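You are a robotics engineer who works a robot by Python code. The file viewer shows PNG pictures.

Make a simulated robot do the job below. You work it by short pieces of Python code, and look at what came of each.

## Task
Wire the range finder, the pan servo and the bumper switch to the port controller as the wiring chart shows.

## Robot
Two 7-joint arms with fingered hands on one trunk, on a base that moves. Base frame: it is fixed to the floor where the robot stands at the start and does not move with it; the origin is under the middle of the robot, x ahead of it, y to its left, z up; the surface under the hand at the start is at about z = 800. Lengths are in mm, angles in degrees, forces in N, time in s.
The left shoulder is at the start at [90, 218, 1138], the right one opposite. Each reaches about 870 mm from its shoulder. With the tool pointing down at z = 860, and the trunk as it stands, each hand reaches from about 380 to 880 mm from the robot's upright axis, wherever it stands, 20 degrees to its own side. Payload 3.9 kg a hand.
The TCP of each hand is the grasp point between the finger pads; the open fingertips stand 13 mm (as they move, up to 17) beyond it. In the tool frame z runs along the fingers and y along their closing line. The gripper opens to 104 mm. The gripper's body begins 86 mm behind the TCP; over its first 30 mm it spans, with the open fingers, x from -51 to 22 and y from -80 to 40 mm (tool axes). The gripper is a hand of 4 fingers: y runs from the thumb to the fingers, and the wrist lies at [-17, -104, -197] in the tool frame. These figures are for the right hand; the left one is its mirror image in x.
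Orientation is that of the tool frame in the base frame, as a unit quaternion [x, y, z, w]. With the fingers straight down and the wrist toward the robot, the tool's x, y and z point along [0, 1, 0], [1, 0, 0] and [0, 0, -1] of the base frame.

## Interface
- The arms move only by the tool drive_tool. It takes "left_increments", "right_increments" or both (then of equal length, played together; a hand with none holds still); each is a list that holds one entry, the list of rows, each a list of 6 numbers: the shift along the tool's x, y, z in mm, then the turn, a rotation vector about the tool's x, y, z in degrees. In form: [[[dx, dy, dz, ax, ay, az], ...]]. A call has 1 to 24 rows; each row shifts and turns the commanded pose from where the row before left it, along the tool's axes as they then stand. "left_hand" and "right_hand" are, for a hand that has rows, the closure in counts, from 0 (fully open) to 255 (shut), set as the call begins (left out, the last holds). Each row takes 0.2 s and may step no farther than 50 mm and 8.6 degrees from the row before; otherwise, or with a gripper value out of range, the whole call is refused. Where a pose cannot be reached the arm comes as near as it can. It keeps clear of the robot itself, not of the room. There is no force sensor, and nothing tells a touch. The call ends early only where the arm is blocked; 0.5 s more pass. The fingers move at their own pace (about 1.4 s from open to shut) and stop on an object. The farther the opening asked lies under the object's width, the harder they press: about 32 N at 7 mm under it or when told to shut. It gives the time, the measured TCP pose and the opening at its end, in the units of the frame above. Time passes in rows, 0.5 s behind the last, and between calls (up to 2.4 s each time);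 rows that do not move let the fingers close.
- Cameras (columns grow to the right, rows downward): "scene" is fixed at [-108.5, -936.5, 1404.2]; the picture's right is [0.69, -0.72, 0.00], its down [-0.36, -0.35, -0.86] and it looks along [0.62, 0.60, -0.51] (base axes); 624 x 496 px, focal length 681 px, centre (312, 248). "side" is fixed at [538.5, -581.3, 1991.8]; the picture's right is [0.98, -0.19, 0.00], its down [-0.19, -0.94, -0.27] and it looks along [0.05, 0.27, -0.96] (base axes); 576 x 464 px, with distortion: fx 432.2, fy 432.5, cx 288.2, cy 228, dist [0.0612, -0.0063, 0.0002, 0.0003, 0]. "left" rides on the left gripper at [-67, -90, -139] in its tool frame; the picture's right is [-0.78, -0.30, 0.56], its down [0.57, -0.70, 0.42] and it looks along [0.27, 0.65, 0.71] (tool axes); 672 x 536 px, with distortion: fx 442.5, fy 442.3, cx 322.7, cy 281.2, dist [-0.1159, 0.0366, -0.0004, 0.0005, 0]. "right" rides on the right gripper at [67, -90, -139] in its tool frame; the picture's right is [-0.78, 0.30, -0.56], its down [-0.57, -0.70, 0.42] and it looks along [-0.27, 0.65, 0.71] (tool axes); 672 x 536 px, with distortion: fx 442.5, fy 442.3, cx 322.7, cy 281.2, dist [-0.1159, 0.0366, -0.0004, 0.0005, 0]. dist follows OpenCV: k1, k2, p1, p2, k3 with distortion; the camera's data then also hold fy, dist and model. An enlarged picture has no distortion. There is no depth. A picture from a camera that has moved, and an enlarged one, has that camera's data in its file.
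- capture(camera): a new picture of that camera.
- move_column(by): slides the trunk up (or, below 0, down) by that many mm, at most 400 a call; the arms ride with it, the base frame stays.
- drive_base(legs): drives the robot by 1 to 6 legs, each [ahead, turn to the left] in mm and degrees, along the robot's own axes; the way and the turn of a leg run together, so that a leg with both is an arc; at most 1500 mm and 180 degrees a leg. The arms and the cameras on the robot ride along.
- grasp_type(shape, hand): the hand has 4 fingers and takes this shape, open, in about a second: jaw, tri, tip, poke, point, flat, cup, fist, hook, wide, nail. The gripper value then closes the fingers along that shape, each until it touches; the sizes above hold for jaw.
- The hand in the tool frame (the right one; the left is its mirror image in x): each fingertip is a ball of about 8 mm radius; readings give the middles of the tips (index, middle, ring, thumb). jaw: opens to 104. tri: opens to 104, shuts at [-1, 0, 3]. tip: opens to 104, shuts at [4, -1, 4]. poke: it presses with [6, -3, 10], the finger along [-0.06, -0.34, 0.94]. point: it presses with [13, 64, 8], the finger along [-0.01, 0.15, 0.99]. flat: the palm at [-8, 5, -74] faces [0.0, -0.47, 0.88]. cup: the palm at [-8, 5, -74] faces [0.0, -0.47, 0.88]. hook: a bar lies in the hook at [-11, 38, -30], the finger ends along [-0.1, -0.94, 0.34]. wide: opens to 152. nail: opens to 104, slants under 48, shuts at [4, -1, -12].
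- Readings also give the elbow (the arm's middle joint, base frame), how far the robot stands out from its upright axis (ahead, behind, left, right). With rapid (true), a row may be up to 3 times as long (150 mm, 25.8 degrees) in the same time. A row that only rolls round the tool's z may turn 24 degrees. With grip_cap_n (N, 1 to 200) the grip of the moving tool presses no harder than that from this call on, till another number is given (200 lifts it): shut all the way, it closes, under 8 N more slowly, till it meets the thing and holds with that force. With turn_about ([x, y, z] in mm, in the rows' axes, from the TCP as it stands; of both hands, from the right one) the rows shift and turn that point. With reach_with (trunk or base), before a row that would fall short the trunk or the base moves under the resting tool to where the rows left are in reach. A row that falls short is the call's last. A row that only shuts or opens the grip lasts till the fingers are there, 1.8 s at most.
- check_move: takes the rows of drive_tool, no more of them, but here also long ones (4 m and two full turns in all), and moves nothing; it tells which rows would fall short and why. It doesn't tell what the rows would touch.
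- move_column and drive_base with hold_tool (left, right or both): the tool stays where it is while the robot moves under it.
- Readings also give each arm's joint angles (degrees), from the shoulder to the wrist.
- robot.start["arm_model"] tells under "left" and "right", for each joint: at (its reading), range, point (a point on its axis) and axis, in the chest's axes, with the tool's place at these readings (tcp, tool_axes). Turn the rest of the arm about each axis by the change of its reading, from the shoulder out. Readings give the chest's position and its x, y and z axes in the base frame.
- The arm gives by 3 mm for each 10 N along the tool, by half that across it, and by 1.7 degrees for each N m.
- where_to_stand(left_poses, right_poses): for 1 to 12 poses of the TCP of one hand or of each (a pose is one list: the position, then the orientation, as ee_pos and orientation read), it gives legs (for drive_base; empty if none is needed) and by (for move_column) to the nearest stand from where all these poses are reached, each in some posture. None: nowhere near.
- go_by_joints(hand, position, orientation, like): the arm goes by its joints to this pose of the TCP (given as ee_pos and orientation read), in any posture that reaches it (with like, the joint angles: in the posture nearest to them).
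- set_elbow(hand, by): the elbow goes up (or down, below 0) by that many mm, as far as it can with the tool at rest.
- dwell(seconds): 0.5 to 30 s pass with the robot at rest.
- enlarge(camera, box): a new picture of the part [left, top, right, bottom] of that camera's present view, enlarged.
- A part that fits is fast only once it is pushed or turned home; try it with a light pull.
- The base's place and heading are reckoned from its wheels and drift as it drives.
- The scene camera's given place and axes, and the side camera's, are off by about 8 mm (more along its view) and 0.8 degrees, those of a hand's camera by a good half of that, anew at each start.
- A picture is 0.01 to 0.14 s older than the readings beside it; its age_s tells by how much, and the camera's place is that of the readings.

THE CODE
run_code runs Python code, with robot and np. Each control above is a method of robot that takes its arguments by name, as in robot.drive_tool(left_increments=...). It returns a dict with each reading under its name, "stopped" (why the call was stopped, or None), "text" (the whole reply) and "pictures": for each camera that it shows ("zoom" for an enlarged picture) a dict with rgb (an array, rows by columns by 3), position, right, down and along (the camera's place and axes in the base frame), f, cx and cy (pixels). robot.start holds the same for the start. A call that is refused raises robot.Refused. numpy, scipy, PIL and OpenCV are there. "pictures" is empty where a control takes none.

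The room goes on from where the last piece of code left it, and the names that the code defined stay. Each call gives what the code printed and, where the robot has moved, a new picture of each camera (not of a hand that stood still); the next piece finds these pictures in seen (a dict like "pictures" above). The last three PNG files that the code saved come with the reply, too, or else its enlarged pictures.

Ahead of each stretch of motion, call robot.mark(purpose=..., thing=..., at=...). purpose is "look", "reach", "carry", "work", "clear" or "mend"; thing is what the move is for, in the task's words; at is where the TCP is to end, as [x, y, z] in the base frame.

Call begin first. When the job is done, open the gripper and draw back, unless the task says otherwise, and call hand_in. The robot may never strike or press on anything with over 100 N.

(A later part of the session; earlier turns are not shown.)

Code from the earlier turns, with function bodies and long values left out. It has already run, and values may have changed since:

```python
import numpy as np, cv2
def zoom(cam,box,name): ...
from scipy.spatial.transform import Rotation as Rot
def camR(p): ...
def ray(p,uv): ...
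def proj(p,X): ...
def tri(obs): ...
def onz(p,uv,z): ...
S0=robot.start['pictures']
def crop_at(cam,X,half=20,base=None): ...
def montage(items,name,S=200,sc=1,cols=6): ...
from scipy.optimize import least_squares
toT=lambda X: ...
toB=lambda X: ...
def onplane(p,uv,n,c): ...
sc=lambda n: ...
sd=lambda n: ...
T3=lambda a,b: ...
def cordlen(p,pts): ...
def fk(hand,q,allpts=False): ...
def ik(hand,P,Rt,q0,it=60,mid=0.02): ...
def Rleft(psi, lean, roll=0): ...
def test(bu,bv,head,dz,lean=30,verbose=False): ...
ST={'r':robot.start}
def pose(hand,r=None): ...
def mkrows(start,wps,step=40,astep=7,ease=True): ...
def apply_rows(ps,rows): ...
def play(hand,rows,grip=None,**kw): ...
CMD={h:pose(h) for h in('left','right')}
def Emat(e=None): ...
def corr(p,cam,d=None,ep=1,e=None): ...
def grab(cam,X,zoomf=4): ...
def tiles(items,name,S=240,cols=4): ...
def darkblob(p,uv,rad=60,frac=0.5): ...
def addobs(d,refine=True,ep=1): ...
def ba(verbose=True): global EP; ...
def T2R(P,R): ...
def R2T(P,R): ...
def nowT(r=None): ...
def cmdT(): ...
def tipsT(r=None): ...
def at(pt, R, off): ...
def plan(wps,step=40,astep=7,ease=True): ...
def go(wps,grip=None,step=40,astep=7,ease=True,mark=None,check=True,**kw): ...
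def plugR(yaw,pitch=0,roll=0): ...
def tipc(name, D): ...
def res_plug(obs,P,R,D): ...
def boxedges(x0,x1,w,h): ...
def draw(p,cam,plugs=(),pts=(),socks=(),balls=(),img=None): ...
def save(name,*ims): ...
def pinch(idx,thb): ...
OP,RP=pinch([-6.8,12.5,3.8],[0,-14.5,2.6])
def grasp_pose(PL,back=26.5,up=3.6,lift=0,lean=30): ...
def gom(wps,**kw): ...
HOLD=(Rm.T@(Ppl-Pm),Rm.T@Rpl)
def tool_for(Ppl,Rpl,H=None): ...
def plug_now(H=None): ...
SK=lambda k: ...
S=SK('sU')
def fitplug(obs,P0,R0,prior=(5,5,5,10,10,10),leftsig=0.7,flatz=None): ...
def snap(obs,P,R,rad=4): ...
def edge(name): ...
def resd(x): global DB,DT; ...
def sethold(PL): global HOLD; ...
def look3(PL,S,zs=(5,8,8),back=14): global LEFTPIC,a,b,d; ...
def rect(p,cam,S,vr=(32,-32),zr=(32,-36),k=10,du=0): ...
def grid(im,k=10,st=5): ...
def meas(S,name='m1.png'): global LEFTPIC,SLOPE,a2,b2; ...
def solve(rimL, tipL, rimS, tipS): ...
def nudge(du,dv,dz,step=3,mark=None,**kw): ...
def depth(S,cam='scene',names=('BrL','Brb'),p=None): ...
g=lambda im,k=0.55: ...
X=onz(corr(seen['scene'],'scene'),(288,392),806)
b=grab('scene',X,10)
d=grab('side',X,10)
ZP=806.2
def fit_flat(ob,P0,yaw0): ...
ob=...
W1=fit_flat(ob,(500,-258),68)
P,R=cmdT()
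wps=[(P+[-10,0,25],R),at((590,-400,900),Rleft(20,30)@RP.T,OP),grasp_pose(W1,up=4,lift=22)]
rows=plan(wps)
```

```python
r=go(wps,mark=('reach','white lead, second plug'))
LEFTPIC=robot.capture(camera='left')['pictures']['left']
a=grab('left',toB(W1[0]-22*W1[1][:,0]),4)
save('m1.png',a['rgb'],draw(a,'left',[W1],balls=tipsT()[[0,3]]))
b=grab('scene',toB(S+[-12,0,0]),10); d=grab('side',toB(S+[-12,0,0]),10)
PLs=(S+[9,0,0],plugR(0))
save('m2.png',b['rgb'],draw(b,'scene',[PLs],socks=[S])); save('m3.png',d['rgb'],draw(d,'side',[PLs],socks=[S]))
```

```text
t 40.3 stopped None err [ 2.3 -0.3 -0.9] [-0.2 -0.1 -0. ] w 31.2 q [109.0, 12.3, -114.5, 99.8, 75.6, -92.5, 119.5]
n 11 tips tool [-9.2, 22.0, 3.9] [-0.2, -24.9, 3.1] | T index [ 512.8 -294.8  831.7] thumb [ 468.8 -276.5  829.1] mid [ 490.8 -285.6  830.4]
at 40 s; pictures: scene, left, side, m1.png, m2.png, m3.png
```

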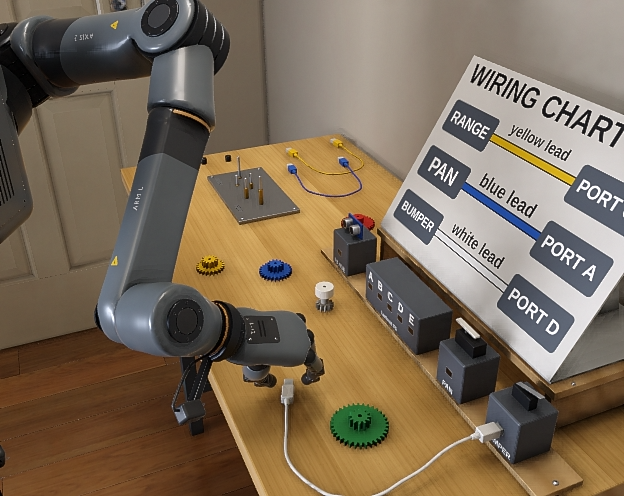

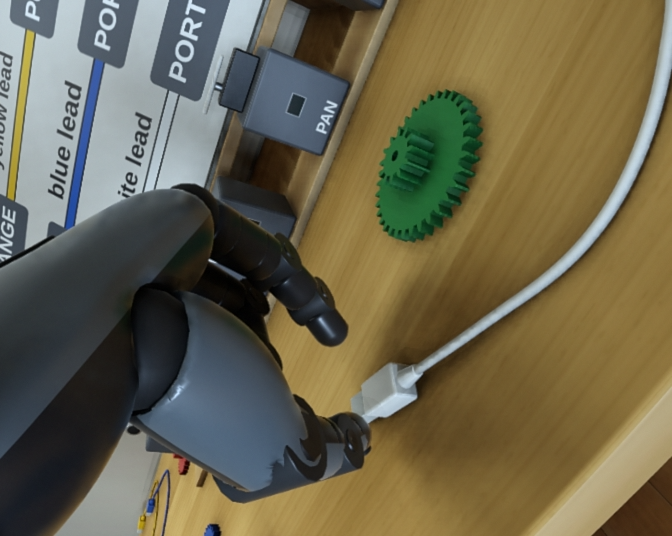

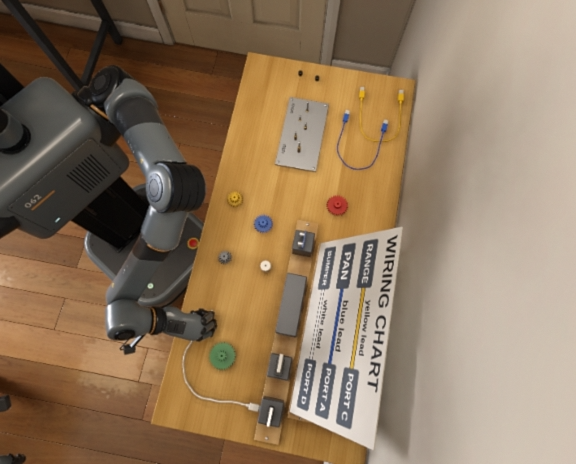

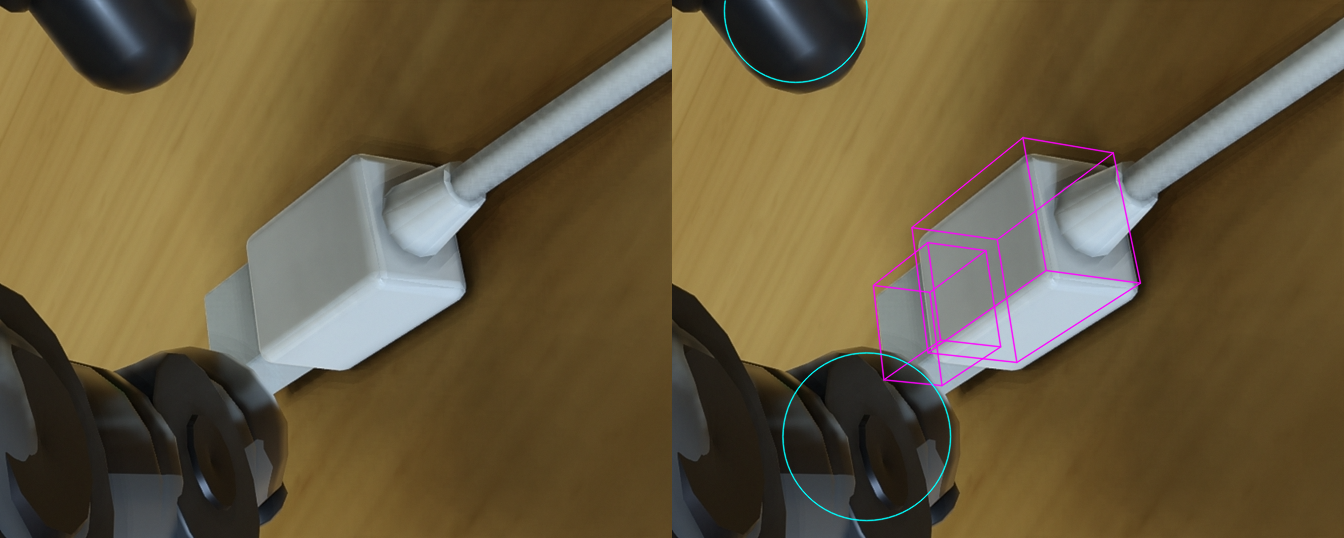

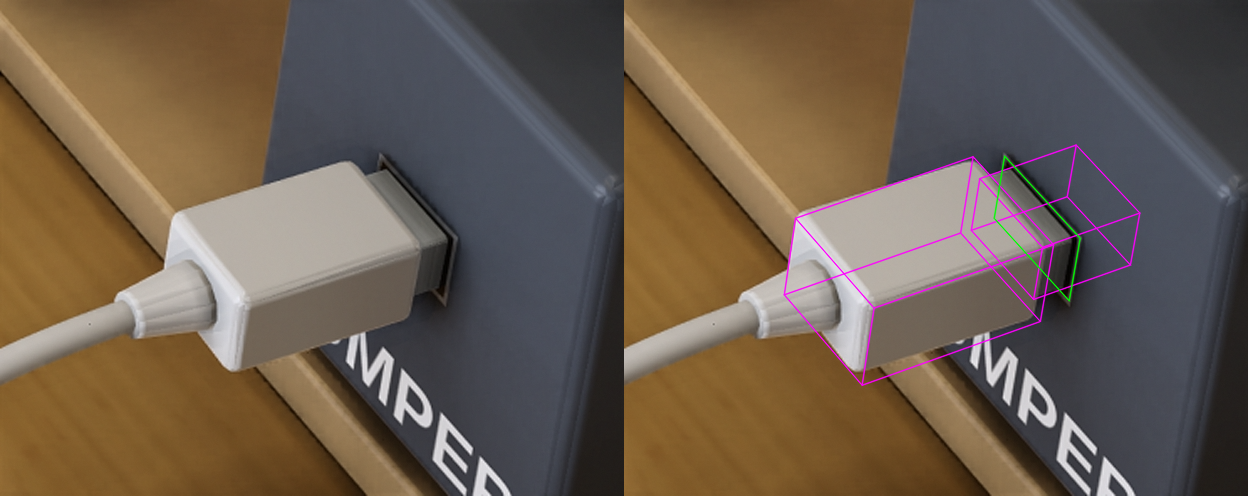

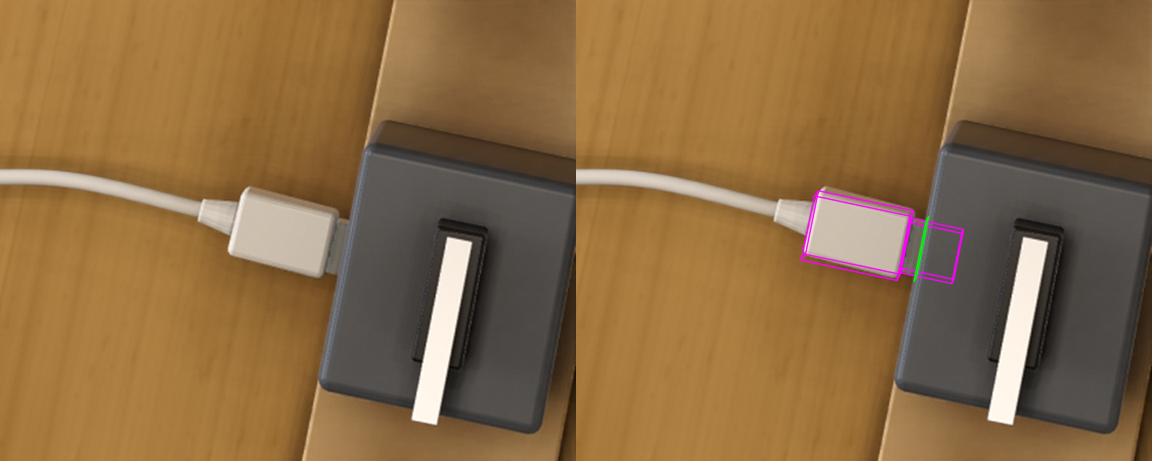

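```python
import inspect
LEFTOFF=np.zeros(3)
def fitplug(obs,P0,R0,prior=(5,5,5,10,10,10),leftsig=1.2):
    global LEFTOFF
    pre=[]
    for cam,p,d in obs:
        q=corr(p,cam)
        for n,pts in d.items():
            for uv in pts:
                o,v=ray(q,uv); pre.append((cam,n,toT(o),toT(v)))
    def f(x):
        P=P0+x[:3]; R=Rot.from_rotvec(np.radians(x[3:6])).as_matrix()@R0; res=[]
        for cam,n,o,v in pre:
            p,d,r,nn=edge(n); X=P+R@p; c=np.cross(v,R@d); c/=np.linalg.norm(c)
            if c@(R@nn)<0: c=-c
            oo=o+(x[6:9] if cam=='left' else 0)
            res.append(((oo-X)@c-r)/{'left':0.12,'scene':0.2,'side':0.4}[cam])
        res+=list(x[:6]/np.array(prior))+list(x[6:9]/leftsig)
        return np.array(res)
    s=least_squares(f,np.zeros(9),loss='soft_l1'); x=s.x; LEFTOFF=x[6:9].copy()
    P=P0+x[:3]; R=Rot.from_rotvec(np.radians(x[3:6])).as_matrix()@R0
    sd_=np.sqrt(np.diag(np.linalg.inv(s.jac.T@s.jac))); e=Rot.from_matrix(R).as_euler('ZYX',degrees=True)
    print('P',P.round(2).tolist(),'yaw,pitchup,roll',round(e[0],1),round(-e[1],1),round(e[2],1),'leftoff',x[6:9].round(2).tolist(),'sd',sd_[:6].round(2).tolist(),'res',[(c[0][:2]+':'+c[1],round(float(r),1)) for c,r in zip(pre,s.fun) if abs(r)>1.5])
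    return P,R
def gom(wps,**kw):
    Pc,Rc=cmdT(); Pm,Rm=nowT(); dP=Pc-(Pm+LEFTOFF); dR=Rc@Rm.T; print('cmd-true',dP)
    return go([(P+dP,dR@R) for P,R in wps],**kw)
def sethold(PL):
    global HOLD
    Pm,Rm=nowT(); HOLD=(Rm.T@(PL[0]-Pm-LEFTOFF),Rm.T@PL[1]); print('hold',HOLD[0],np.degrees(Rot.from_matrix(HOLD[1]).as_rotvec()))
obl=[('left',a,{'BtR':[(262,228),(345,161)],'Bft':[(249,280),(257,345)],'BrR':[(375,156),(425,164)],'Brb':[(460,245),(464,278)],'BbL':[(450,307),(360,365)],'TtR':[(215,288),(240,270)],'Tft':[(206,310),(208,340)],'TbL':[(285,387),(310,371)]})]
W1=fitplug(snap(obl,*W1),*W1,prior=(0.3,0.4,0.3,0.4,0.4,0.5))
r=gom([grasp_pose(W1,up=3.6)],step=8,mark=('reach','white lead, second plug'))
r=play('left',[[0]*6],grip=255,grip_cap_n=20); print(r['left_fingertips'],tipsT()[[0,3]])
LEFTPIC=robot.capture(camera='left')['pictures']['left']
a=grab('left',toB(W1[0]-22*W1[1][:,0]),5); b=grab('scene',toB(W1[0]-22*W1[1][:,0]),10)
save('m1.png',draw(a,'left',[W1],balls=tipsT()[[0,3]]),draw(b,'scene',[W1]))
```

```text
P [500.08, -261.25, 806.23] yaw,pitchup,roll 65.3 -0.1 -0.1 leftoff [1.56, -0.12, -0.32] sd [0.31, 0.38, 0.29, 0.31, 0.34, 0.25] res []
cmd-true [-3.8 -0.5  1.3]
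t 41.4 stopped None err [-1.4  0.1  0.9] [-0.1  0.2  0. ] w 31.2 q [106.8, 10.2, -115.3, 97.7, 74.8, -92.1, 120.0]
n 3 tips tool [-9.2, 22.0, 3.9] [1.2, -22.6, 1.6] | T index [ 505.4 -296.4  812.2] thumb [ 463.4 -278.   812.3] mid [ 484.4 -287.2  812.3]
t 43.1 stopped None err [ 2.1  0.9 -1.1] [-0.1  0.1  0. ] w 10.6 q [106.7, 10.3, -115.4, 97.8, 74.7, -92.0, 120.1]
[[-8.0, 9.4, 4.3], [10.7, -4.1, -51.1], [29.9, -7.9, -58.6], [2.1, -15.1, 2.0]] [[ 496.5 -290.1  808.5]
 [ 473.7 -276.7  811.5]]
at 43 s; pictures: scene, left, side, m1.png
```

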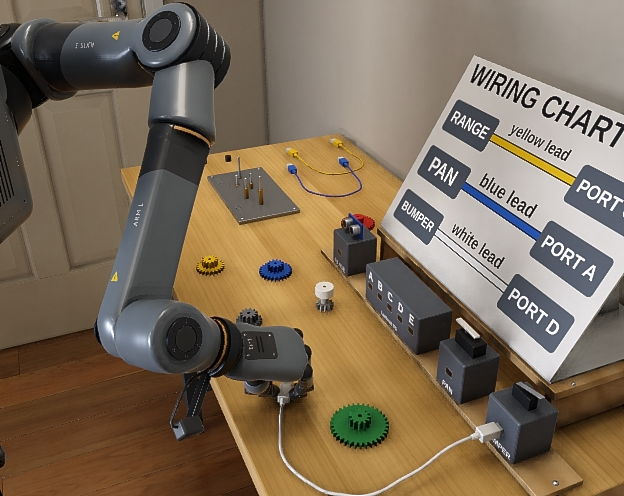

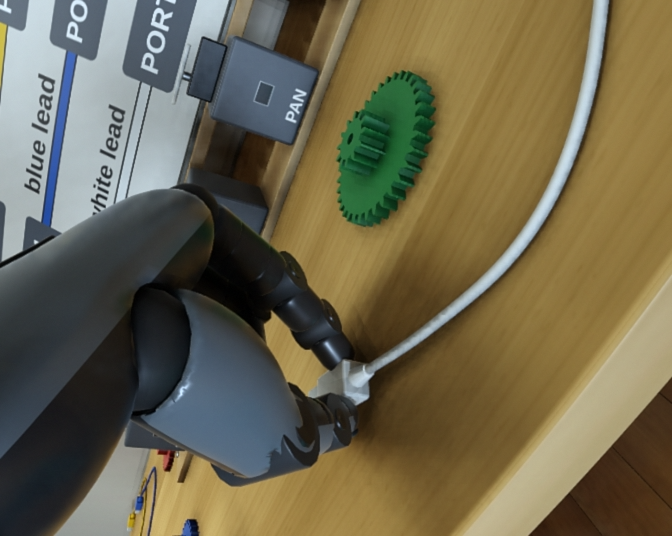

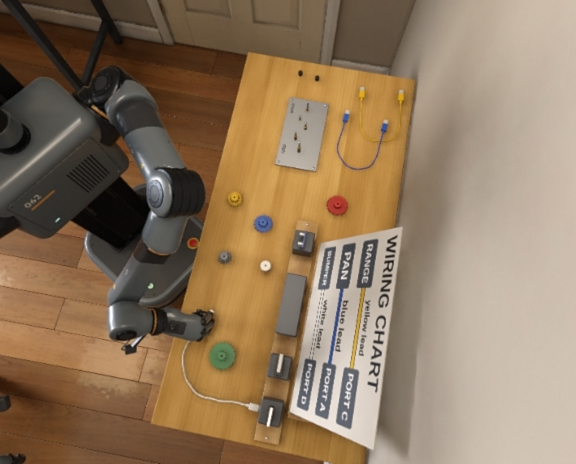

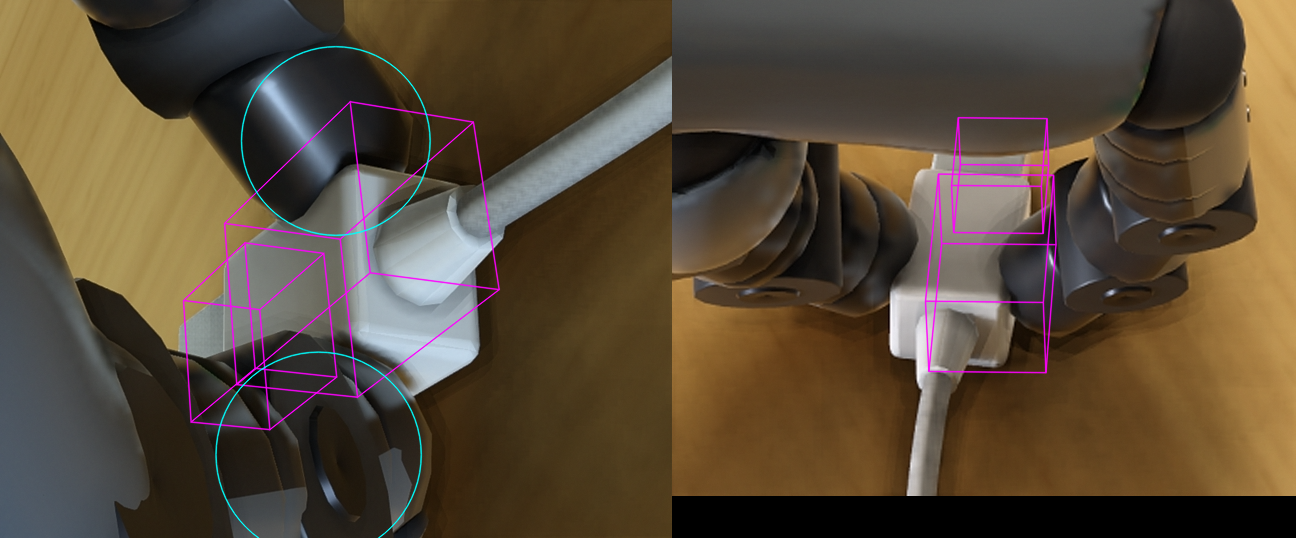

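```python
p0=S0['left']; P0_,R0_=pose('left',robot.start); MC=(R0_.T@(p0['position']-P0_),R0_.T@camR(p0)); print(MC[0])
def toolfrompic(p):
    R=camR(p)@MC[1].T; return R2T(np.array(p['position'])-R@MC[0],R)
def fresh():
    global LEFTPIC
    r=robot.capture(camera='left'); LEFTPIC=r['pictures']['left']
    if 'left_ee_pos' in r: ST['r']=r
    return r
print(toolfrompic(a)[0],nowT()[0],cmdT()[0]); aprev=a
r=fresh(); print(list(r.keys())[:8],r.get('t'),toolfrompic(LEFTPIC)[0],nowT()[0])
a=grab('left',toB(W1[0]-22*W1[1][:,0]+[-4,2,0]),5); b=grab('scene',toB(W1[0]-22*W1[1][:,0]),10)
print(toolfrompic(a)[0])
save('m1.png',a['rgb'],b['rgb'])
```

```text
[ -66.3  -90.4 -140.5]
[ 487.2 -284.2  815.3] [ 487.5 -282.9  814.6] [ 485.9 -284.5  815.7]
['stopped', 'text', 'taken', 'pictures'] None [ 487.2 -284.2  815.3] [ 487.5 -282.9  814.6]
[ 487.2 -284.2  815.3]
at 43 s; pictures: m1.png
```

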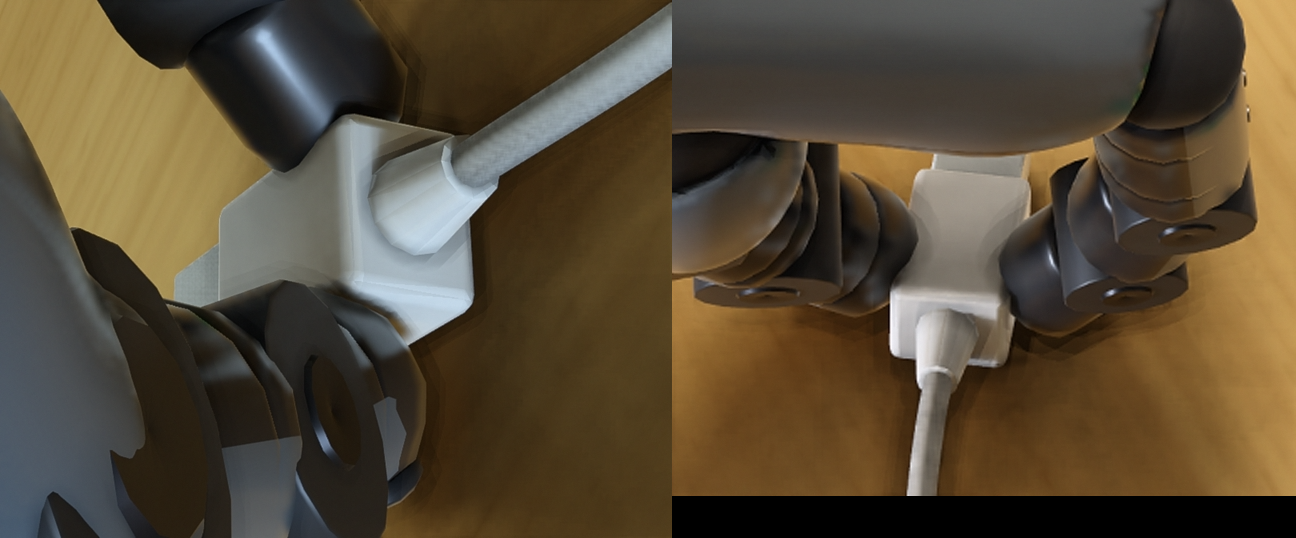

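```python
MC=(np.array([-66.8,-90.1,-139.3]),MC[1])
def nowT(r=None):
    return toolfrompic(LEFTPIC)
_play=play
def play(hand,rows,grip=None,settle=0,**kw):
    r=_play(hand,rows,grip,**kw)
    if settle: r=robot.dwell(seconds=settle); ST['r']=r
    fresh(); P,R=nowT(); Pc,Rc=cmdT(); print('   cam-derived minus cmd (T)',P-Pc,np.degrees(Rot.from_matrix(R@Rc.T).as_rotvec()).round(2).tolist())
    return r
ob=[('left',a,{'BtR':[(232,201),(262,178),(335,122)],'Bft':[(219,230),(219,285)],'BrR':[(365,116),(440,131)],'Brb':[(470,225),(473,285)],'BbL':[(460,316),(425,336)],'TtR':[(185,268),(210,250)],'Tft':[(174,290)]}),
('scene',b,{'BtL':[(243,185),(222,275)],'Bft':[(260,171),(345,177)],'BrL':[(218,310),(219,345)],'Brb':[(228,360),(320,365)],'BbR':[(357,205),(338,345)],'TtL':[(262,160)]})]
PL0=(W1[0]+[-2.5,1.5,0],plugR(61))
PL0=fitplug(ob,*PL0,prior=(5,5,0.4,3,3,10)); PLf=fitplug(snap(ob,*PL0),*PL0,prior=(5,5,0.4,3,3,10))
save('m2.png',draw(a,'left',[PLf]),draw(b,'scene',[PLf]))
sethold(PLf)
OP=np.array([-3.1,-2.4,3.1])
S=SK('sD'); P,R=cmdT(); Ppl,Rpl=plug_now()
LEFTOFF=np.zeros(3)
wps=[(P+[0,0,14],R),tool_for((540,-245,880),plugR(48)),tool_for((625,-236,872),plugR(10)),tool_for(S+[-16,0,3],plugR(0)),tool_for(S+[-5,0,0],plugR(0))]
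r=go(wps,step=24,astep=6,mark=('carry','white lead plug to port D'),settle=0.5)
print(plug_now()[0]-S)
meas(S)
```

```text
P [498.35, -259.72, 806.23] yaw,pitchup,roll 61.3 -0.1 2.3 leftoff [0.13, -0.43, -0.69] sd [0.22, 0.49, 0.37, 0.64, 0.7, 0.31] res [('sc:BbR', -4.4)]
P [498.27, -259.41, 806.26] yaw,pitchup,roll 61.5 0.2 3.2 leftoff [0.02, -0.18, -0.82] sd [0.2, 0.49, 0.37, 0.64, 0.65, 0.3] res [('sc:BbR', -2.4)]
hold [18.7  4.  21.9] [-164.7  -26.4  -43.1]
t 46.4 stopped None err [1.2 1.7 0.9] [ 0.  -0.1  0.1] w 10.3 q [97.3, 60.1, -125.3, 113.1, 1.6, -38.2, 88.3]
   cam-derived minus cmd (T) [0.5 2.  1.8] [0.04, -0.07, 0.13]
n 14 tips tool [-8.0, 9.4, 4.3] [0.1, -15.7, 3.2] | T index [ 642.1 -249.3  845.6] thumb [ 641.7 -222.9  845.1] mid [ 641.9 -236.1  845.4]
[-4.5  2.   1.8]
at 47 s; pictures: scene, left, side, m2.png, m1.png
```

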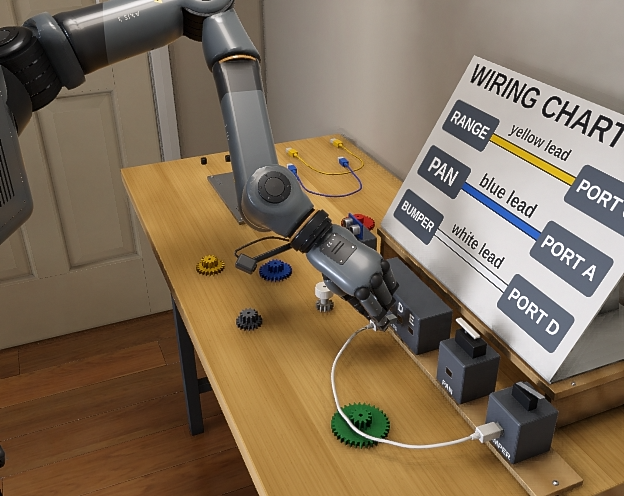

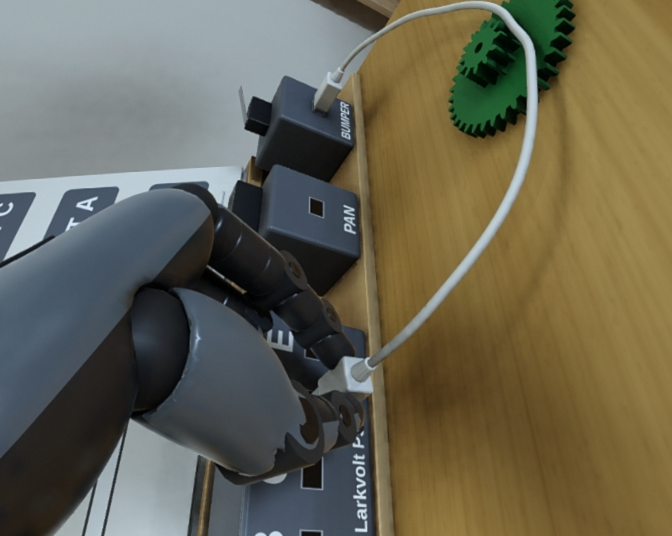

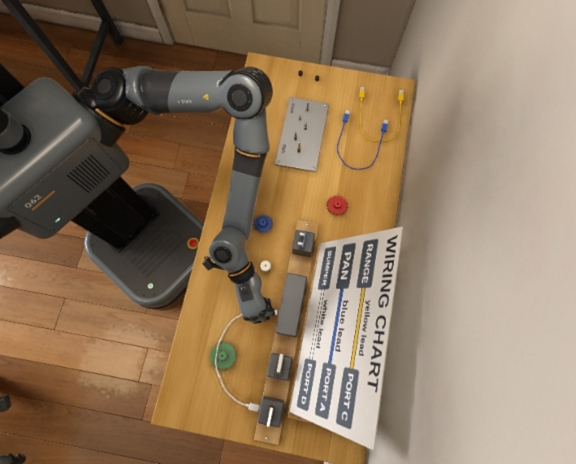

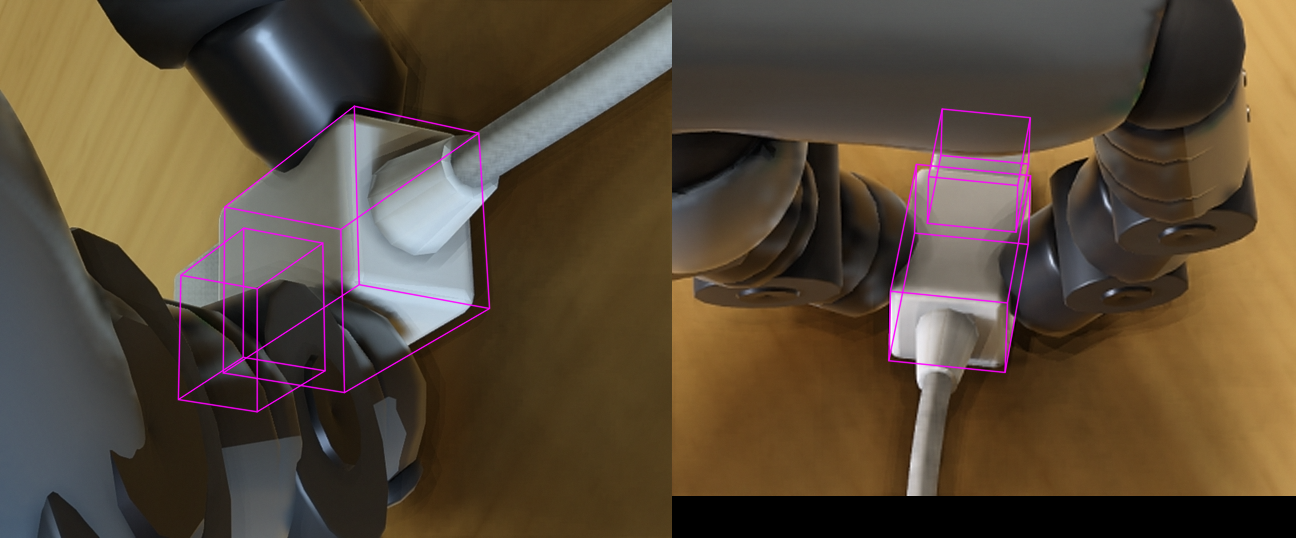

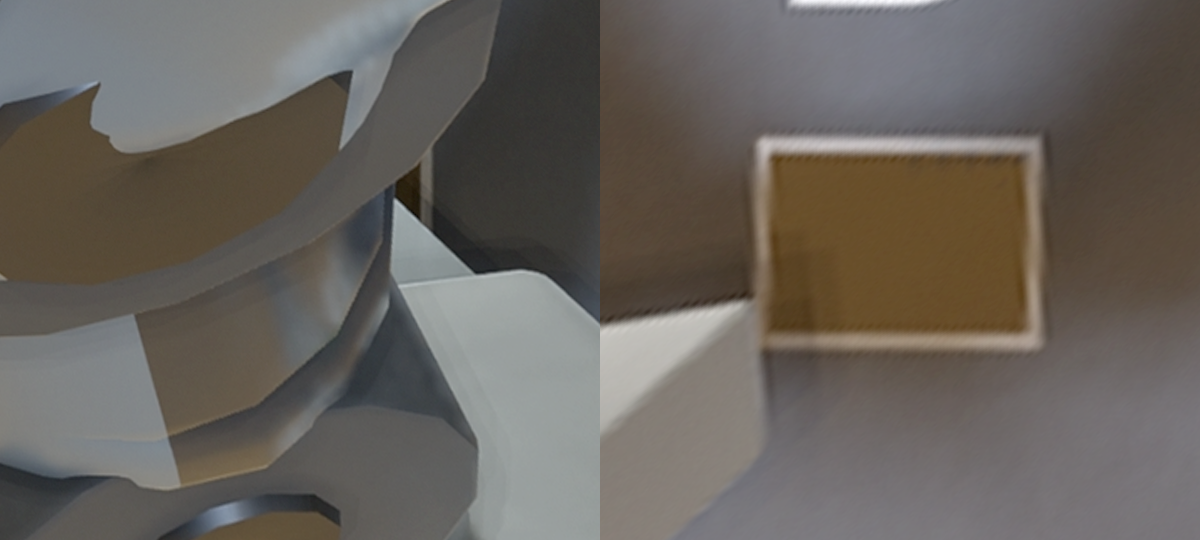

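```python
def sockoff(k,zoomf=4,show=None):
    # offset (v,z) of the true left camera from its reading, from an empty socket in view
    Sx=SK(k); p=grab('left',toB(Sx),zoomf); im=rect(p,'left',Sx,vr=(12,-12),zr=(10,-10),k=20)
    return p,im
def look3(PL,S,zs=(5,10,10),back=16):
    global a,b,d
    fresh(); c=toB(PL[0]-back*PL[1][:,0])
    a=grab('left',c,zs[0]); b=grab('scene',c,zs[1]); d=grab('side',c,zs[2])
    save('m1.png',g(a['rgb'],0.8),g(b['rgb'],0.8),g(d['rgb'],0.8))
look3(plug_now(),S)
p,im=sockoff('sC'); p2,im2=sockoff('sP')
save('m2.png',grid(g(im),20,2),grid(g(im2),20,2))
```

```text
at 47 s; pictures: m1.png, m2.png
```

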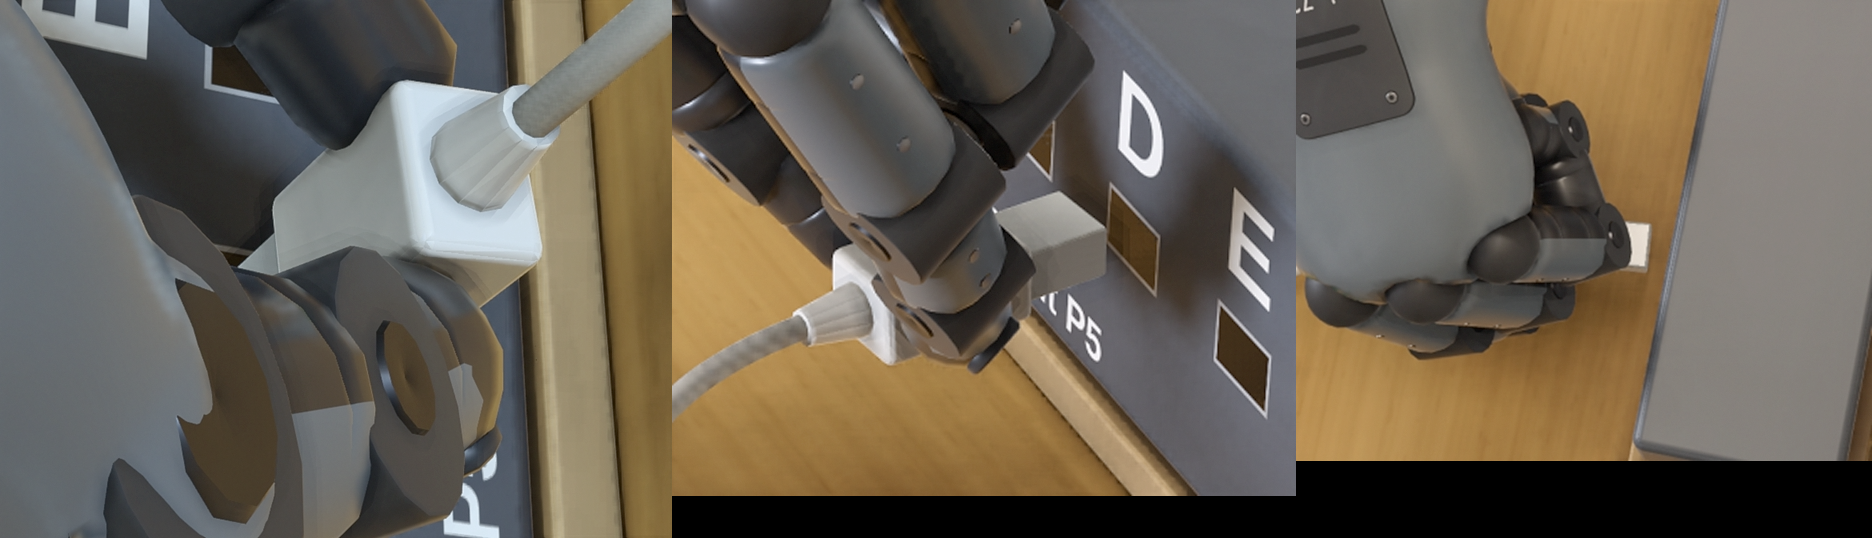

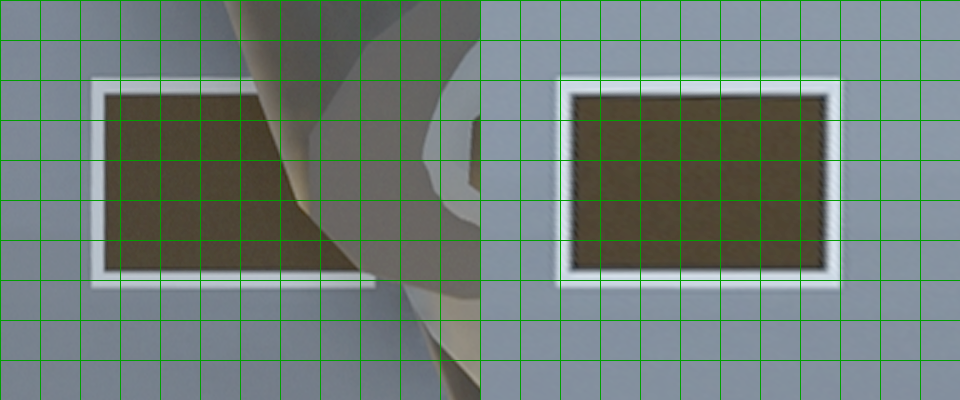

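```python
def fit2(ob,PL0,prior=(5,5,5,10,10,10),lo=(0,0,0),ls=1.0):
    global LEFTOFF
    lo=np.array(lo,float); ob2=[]
    for cam,p,dd in ob:
        if cam=='left':
            p=dict(p); p['position']=np.array(p['position'])+Emat()[0].T@toB(lo)
        ob2.append((cam,p,dd))
    PL=fitplug(ob2,*PL0,prior=prior,leftsig=ls); PL=fitplug(snap(ob2,*PL),*PL,prior=prior,leftsig=ls); LEFTOFF=LEFTOFF+lo
    ims=[]
    for cam,p,dd in ob:
        if cam=='left': p=dict(p); p['position']=np.array(p['position'])+Emat()[0].T@toB(LEFTOFF)
        ims.append(draw(p,cam,[PL],socks=[S]))
    save('fit.png',*ims); print('rel. socket',PL[0]-S); return PL
ob=[('left',a,{'BtR':[(285,188),(315,160),(385,98)],'Bft':[(273,215),(279,262)],'BrR':[(415,81),(490,91)],'Brb':[(533,190),(541,250)],'BbL':[(530,272),(490,300)],'TtR':[(270,238),(243,264)]}),
('scene',b,{'TtL':[(335,210),(378,195)],'Tft':[(397,200),(425,223)],'TfR':[(434,238),(434,265)],'TbR':[(425,278),(370,294)],'BrL':[(162,260),(162,278)],'BtL':[(172,247)],'Brb':[(195,342),(212,359)],'BbR':[(228,362),(243,356)]}),
('side',d,{'TtL':[(340,223),(350,224)],'Tfb':[(354,235),(352,262)],'TbR':[(335,271),(345,272)]})]
PLf=fit2(ob,plug_now(),lo=(-0.75,0,-0.47),ls=0.3)
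```

```text
P [670.21, -235.02, 840.14] yaw,pitchup,roll 5.0 -0.4 -5.2 leftoff [0.11, -0.16, 0.13] sd [0.14, 0.18, 0.2, 1.08, 0.3, 0.29] res [('le:BtR', -3.0), ('le:Brb', -1.5), ('sc:Tft', -1.8), ('sc:TbR', -1.8), ('sc:Brb', -2.2)]
P [669.93, -235.16, 840.47] yaw,pitchup,roll 4.9 -0.1 -4.6 leftoff [0.03, -0.35, 0.14] sd [0.15, 0.2, 0.2, 0.81, 0.25, 0.26] res []
rel. socket [-6.1  3.2  0.8]
at 47 s; pictures: fit.png
```

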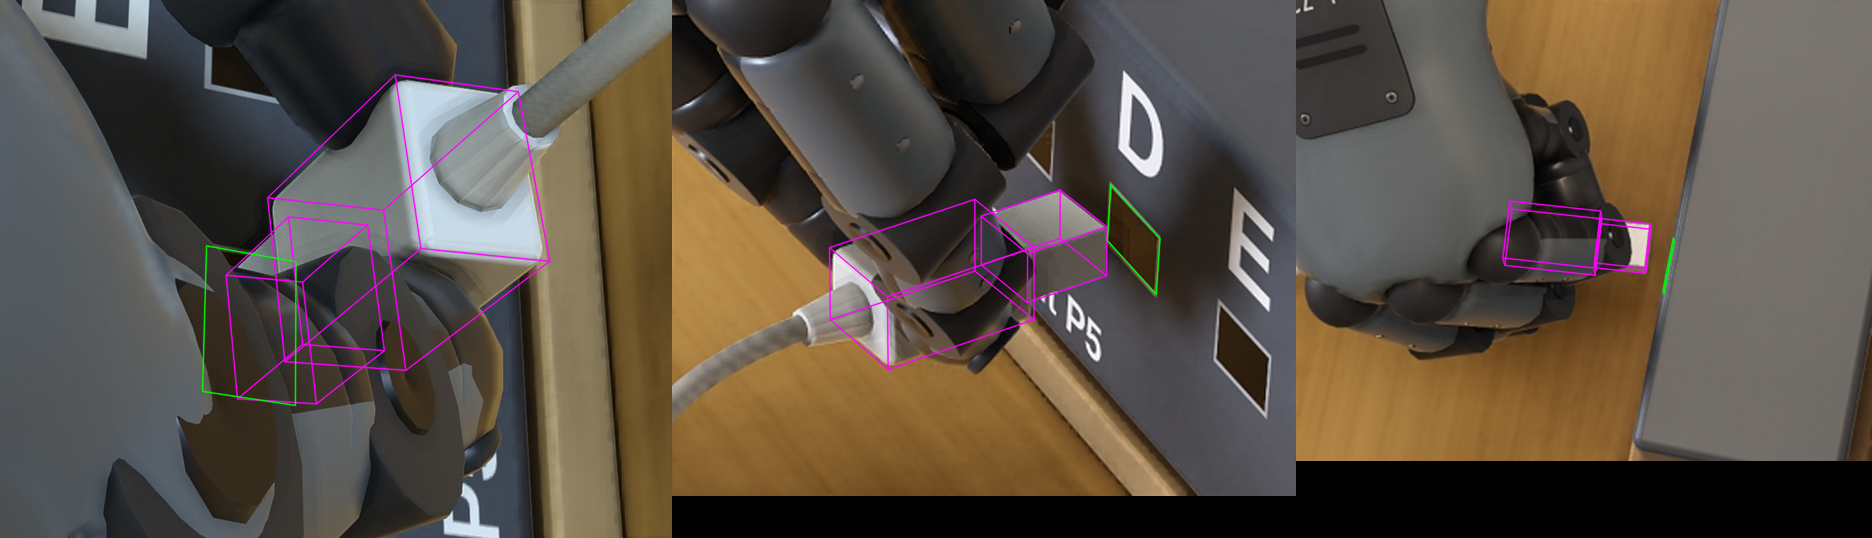

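```python
sethold(PLf)
r=gom([tool_for(S+[-1.6,0,0],plugR(0))],step=3,astep=3,ease=False,mark=('work','white lead plug into port D'),grip_cap_n=200,settle=0.5)
meas(S)
```

```text
hold [18.2  2.1 22. ] [-168.9  -18.   -44.3]
cmd-true [ 0.2 -1.6 -1.4]
t 47.8 stopped None err [ 0.9 -0.1  1.7] [-0.4  0.  -0.1] w 8.4 q [100.1, 59.3, -127.4, 111.2, 4.6, -31.9, 82.9]
   cam-derived minus cmd (T) [-0.9  1.6  1.6] [-0.39, 0.11, -0.05]
n 3 tips tool [-8.0, 9.4, 4.3] [0.6, -13.4, 2.5] | T index [ 644.  -250.8  843.7] thumb [ 646.5 -226.6  846.3] mid [ 645.3 -238.7  845. ]
at 48 s; pictures: scene, left, side, m1.png
```

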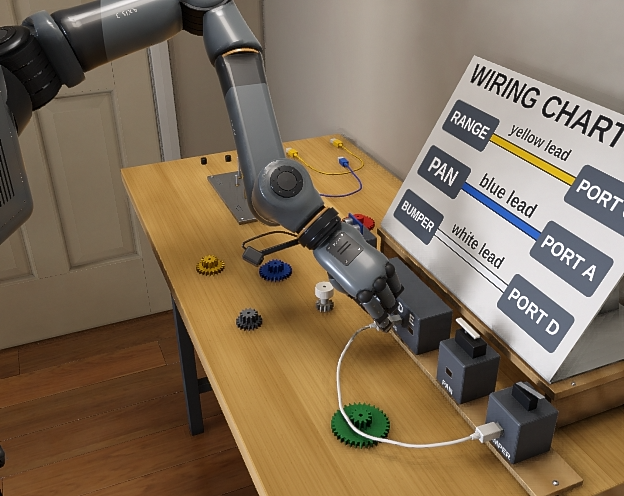

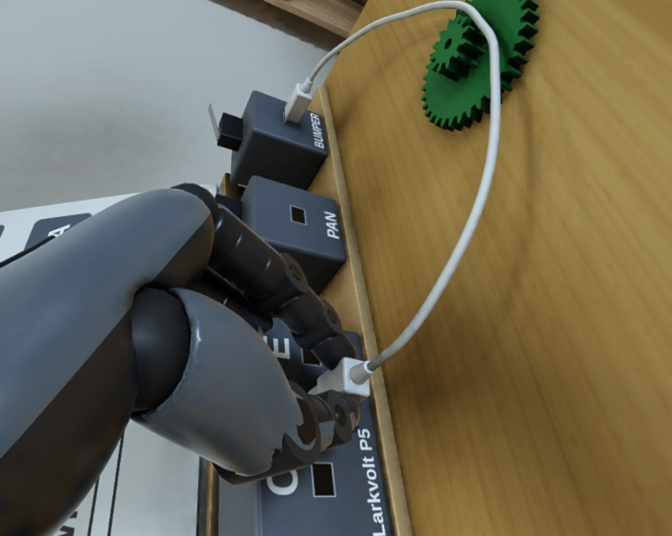

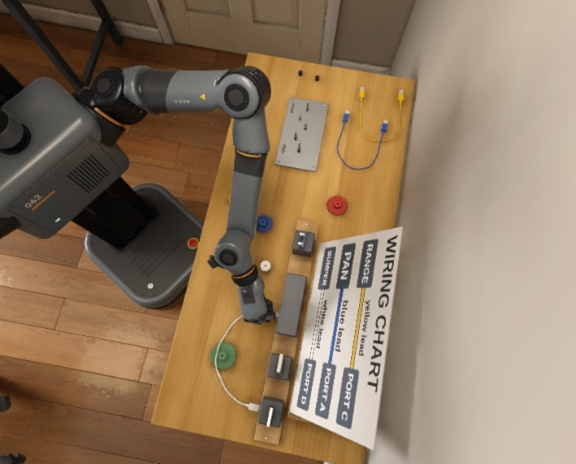

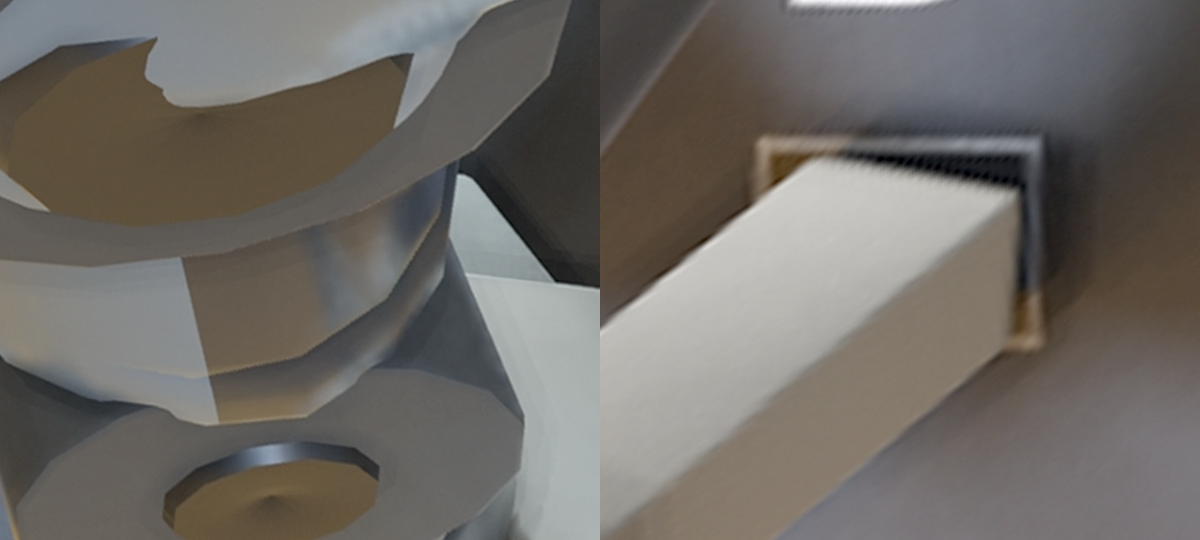

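```python
def sockapp(k,zoomf=4):
    Sx=SK(k); p=grab('left',toB(Sx),zoomf); im=rect(p,'left',Sx,vr=(12,-12),zr=(10,-10),k=20).astype(float).mean(2)
    T=np.zeros((260,340),'f4'); T[25:235,27:313]=1; T[41:219,41:299]=-0.3; T=cv2.GaussianBlur(T,(0,0),2)
    m=cv2.matchTemplate(im.astype('f4'),T,cv2.TM_CCOEFF_NORMED); _,sc_,_,(x,y)=cv2.minMaxLoc(m)
    c=toT(corr(p,'left')['position'])-Sx
    return -(x-70)/20,-(y-70)/20,c[1]/c[0],c[2]/c[0],sc_
def leftoff(keys):
    A=[];y=[]
    for k in keys:
        dv,dz,sv,sz,q=sockapp(k); print(k,round(dv,2),round(dz,2),'score',round(q,2))
        if q>0.55: A+=[[sv,-1,0],[sz,0,-1]];y+=[dv,dz]
    A=np.array(A+list(np.eye(3)*0.12));y=np.array(y+[0,0,0]); o=np.linalg.lstsq(A,y,rcond=None)[0]; print('leftoff',o.round(2).tolist()); return o
look3(plug_now(),S); lo=leftoff(['sC','sP'])
```

```text
sC 0.3 -0.4 score 0.93
sP -0.2 -0.5 score 0.95
leftoff [0.53, -0.42, 0.17]
at 48 s; pictures: m1.png
```

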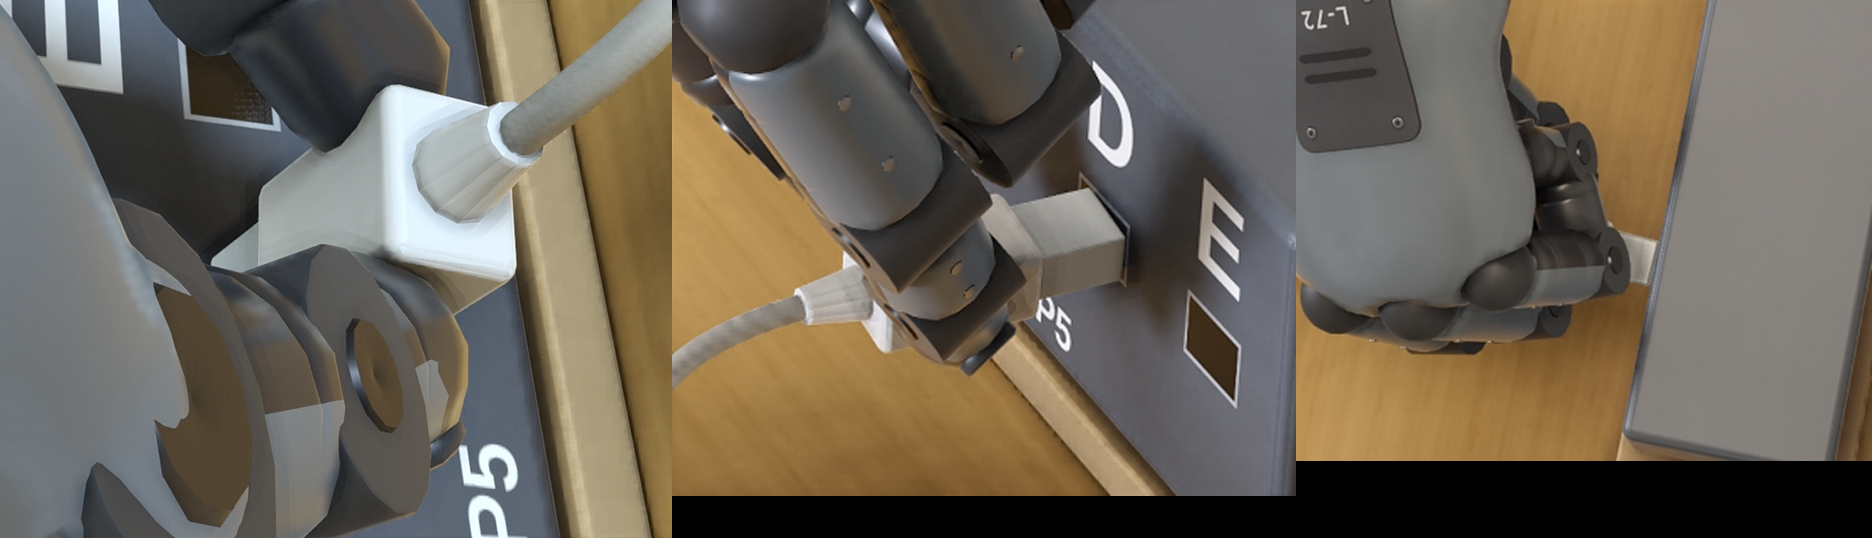

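```python
ob=[('left',a,{'BtR':[(272,178),(298,158),(375,100)],'Bft':[(259,205),(259,255)],'BrR':[(410,87),(475,102)],'Brb':[(513,205),(516,260)],'BbL':[(505,287),(465,309)],'TtR':[(250,230),(220,252)]}),
('scene',b,{'TtL':[(350,204),(405,191)],'Tft':[(424,198),(446,228)],'TfR':[(453,247),(450,272)],'TbR':[(440,282),(378,294)],'BrL':[(172,260)],'Brb':[(197,332),(208,347)],'BbR':[(222,351),(235,347)],'BfR':[(367,280),(365,305)]}),
('side',d,{'TtL':[(335,233),(355,238)],'TbR':[(338,283),(348,285)]})]
PLf=fit2(ob,plug_now(),lo=lo,ls=0.3)
```

```text
P [675.27, -240.57, 840.51] yaw,pitchup,roll -3.5 0.5 3.7 leftoff [0.07, -0.02, 0.04] sd [0.14, 0.18, 0.19, 1.06, 0.31, 0.29] res [('le:BtR', -2.3), ('sc:TbR', -1.9)]
P [675.18, -240.53, 840.64] yaw,pitchup,roll -3.3 0.8 4.6 leftoff [-0.01, -0.04, -0.03] sd [0.12, 0.16, 0.18, 0.88, 0.32, 0.25] res []
rel. socket [-0.9 -2.1  1. ]
at 48 s; pictures: fit.png
```

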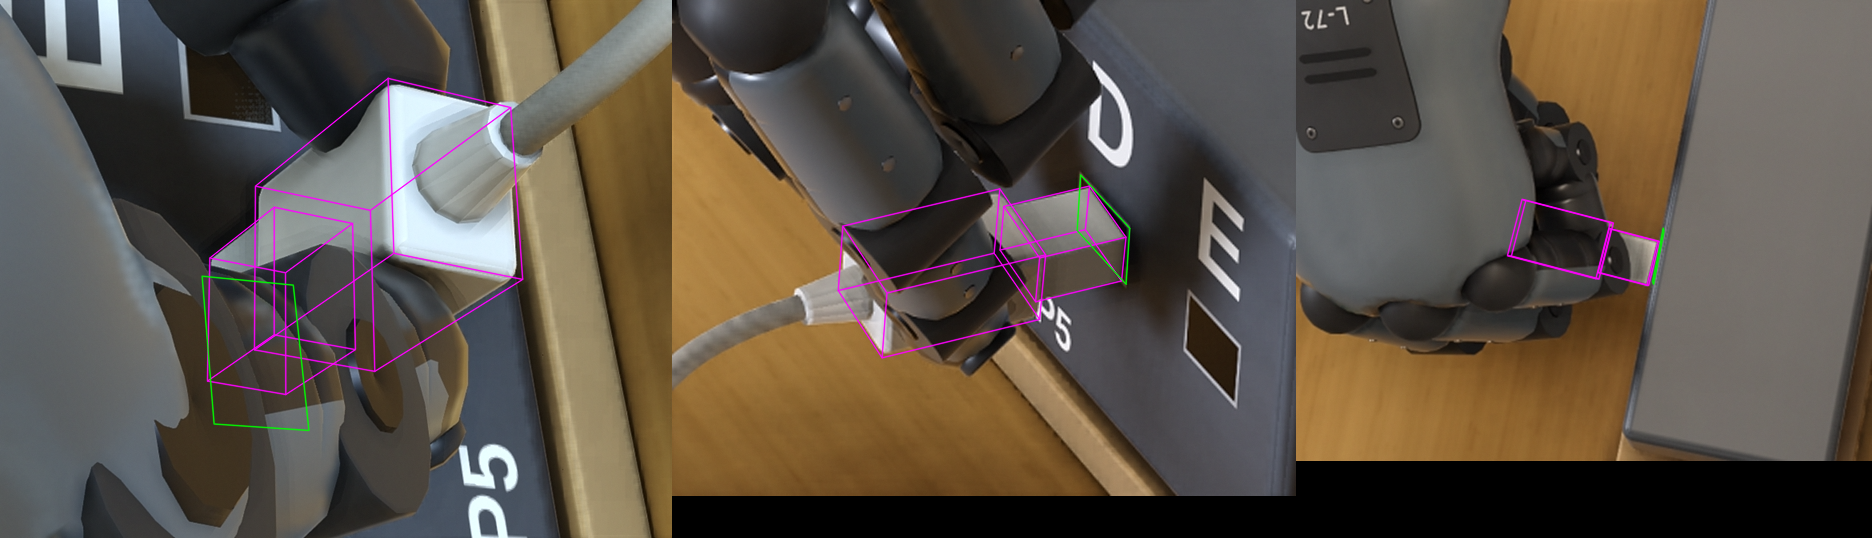

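```python
sethold(PLf)
r=gom([tool_for(S+[-0.9,0,0],plugR(0))],step=3,astep=3,ease=False,mark=('work','white lead plug into port D'),settle=0.5)
look3(plug_now(),S); lo=leftoff(['sC','sP']); meas(S,'m2.png')
```

```text
hold [19.   3.9 21.8] [-164.8  -24.1  -41.2]
cmd-true [ 0.4 -1.2 -1.7]
t 49.0 stopped None err [2.3 0.3 2.2] [ 0.  0. -0.] w 8.4 q [96.1, 61.0, -124.1, 111.5, 0.8, -34.6, 87.4]
   cam-derived minus cmd (T) [ 0.9 -0.5  2.5] [0.1, 0.09, -0.05]
n 2 tips tool [-8.0, 9.4, 4.3] [0.6, -13.4, 2.5] | T index [ 646.5 -252.2  844.9] thumb [ 647.6 -227.8  845.7] mid [ 647.1 -240.   845.3]
sC -0.95 0.6 score 0.87
sP -0.85 0.45 score 0.95
leftoff [-0.09, 0.96, -0.47]
at 50 s; pictures: scene, left, side, m1.png, m2.png
```

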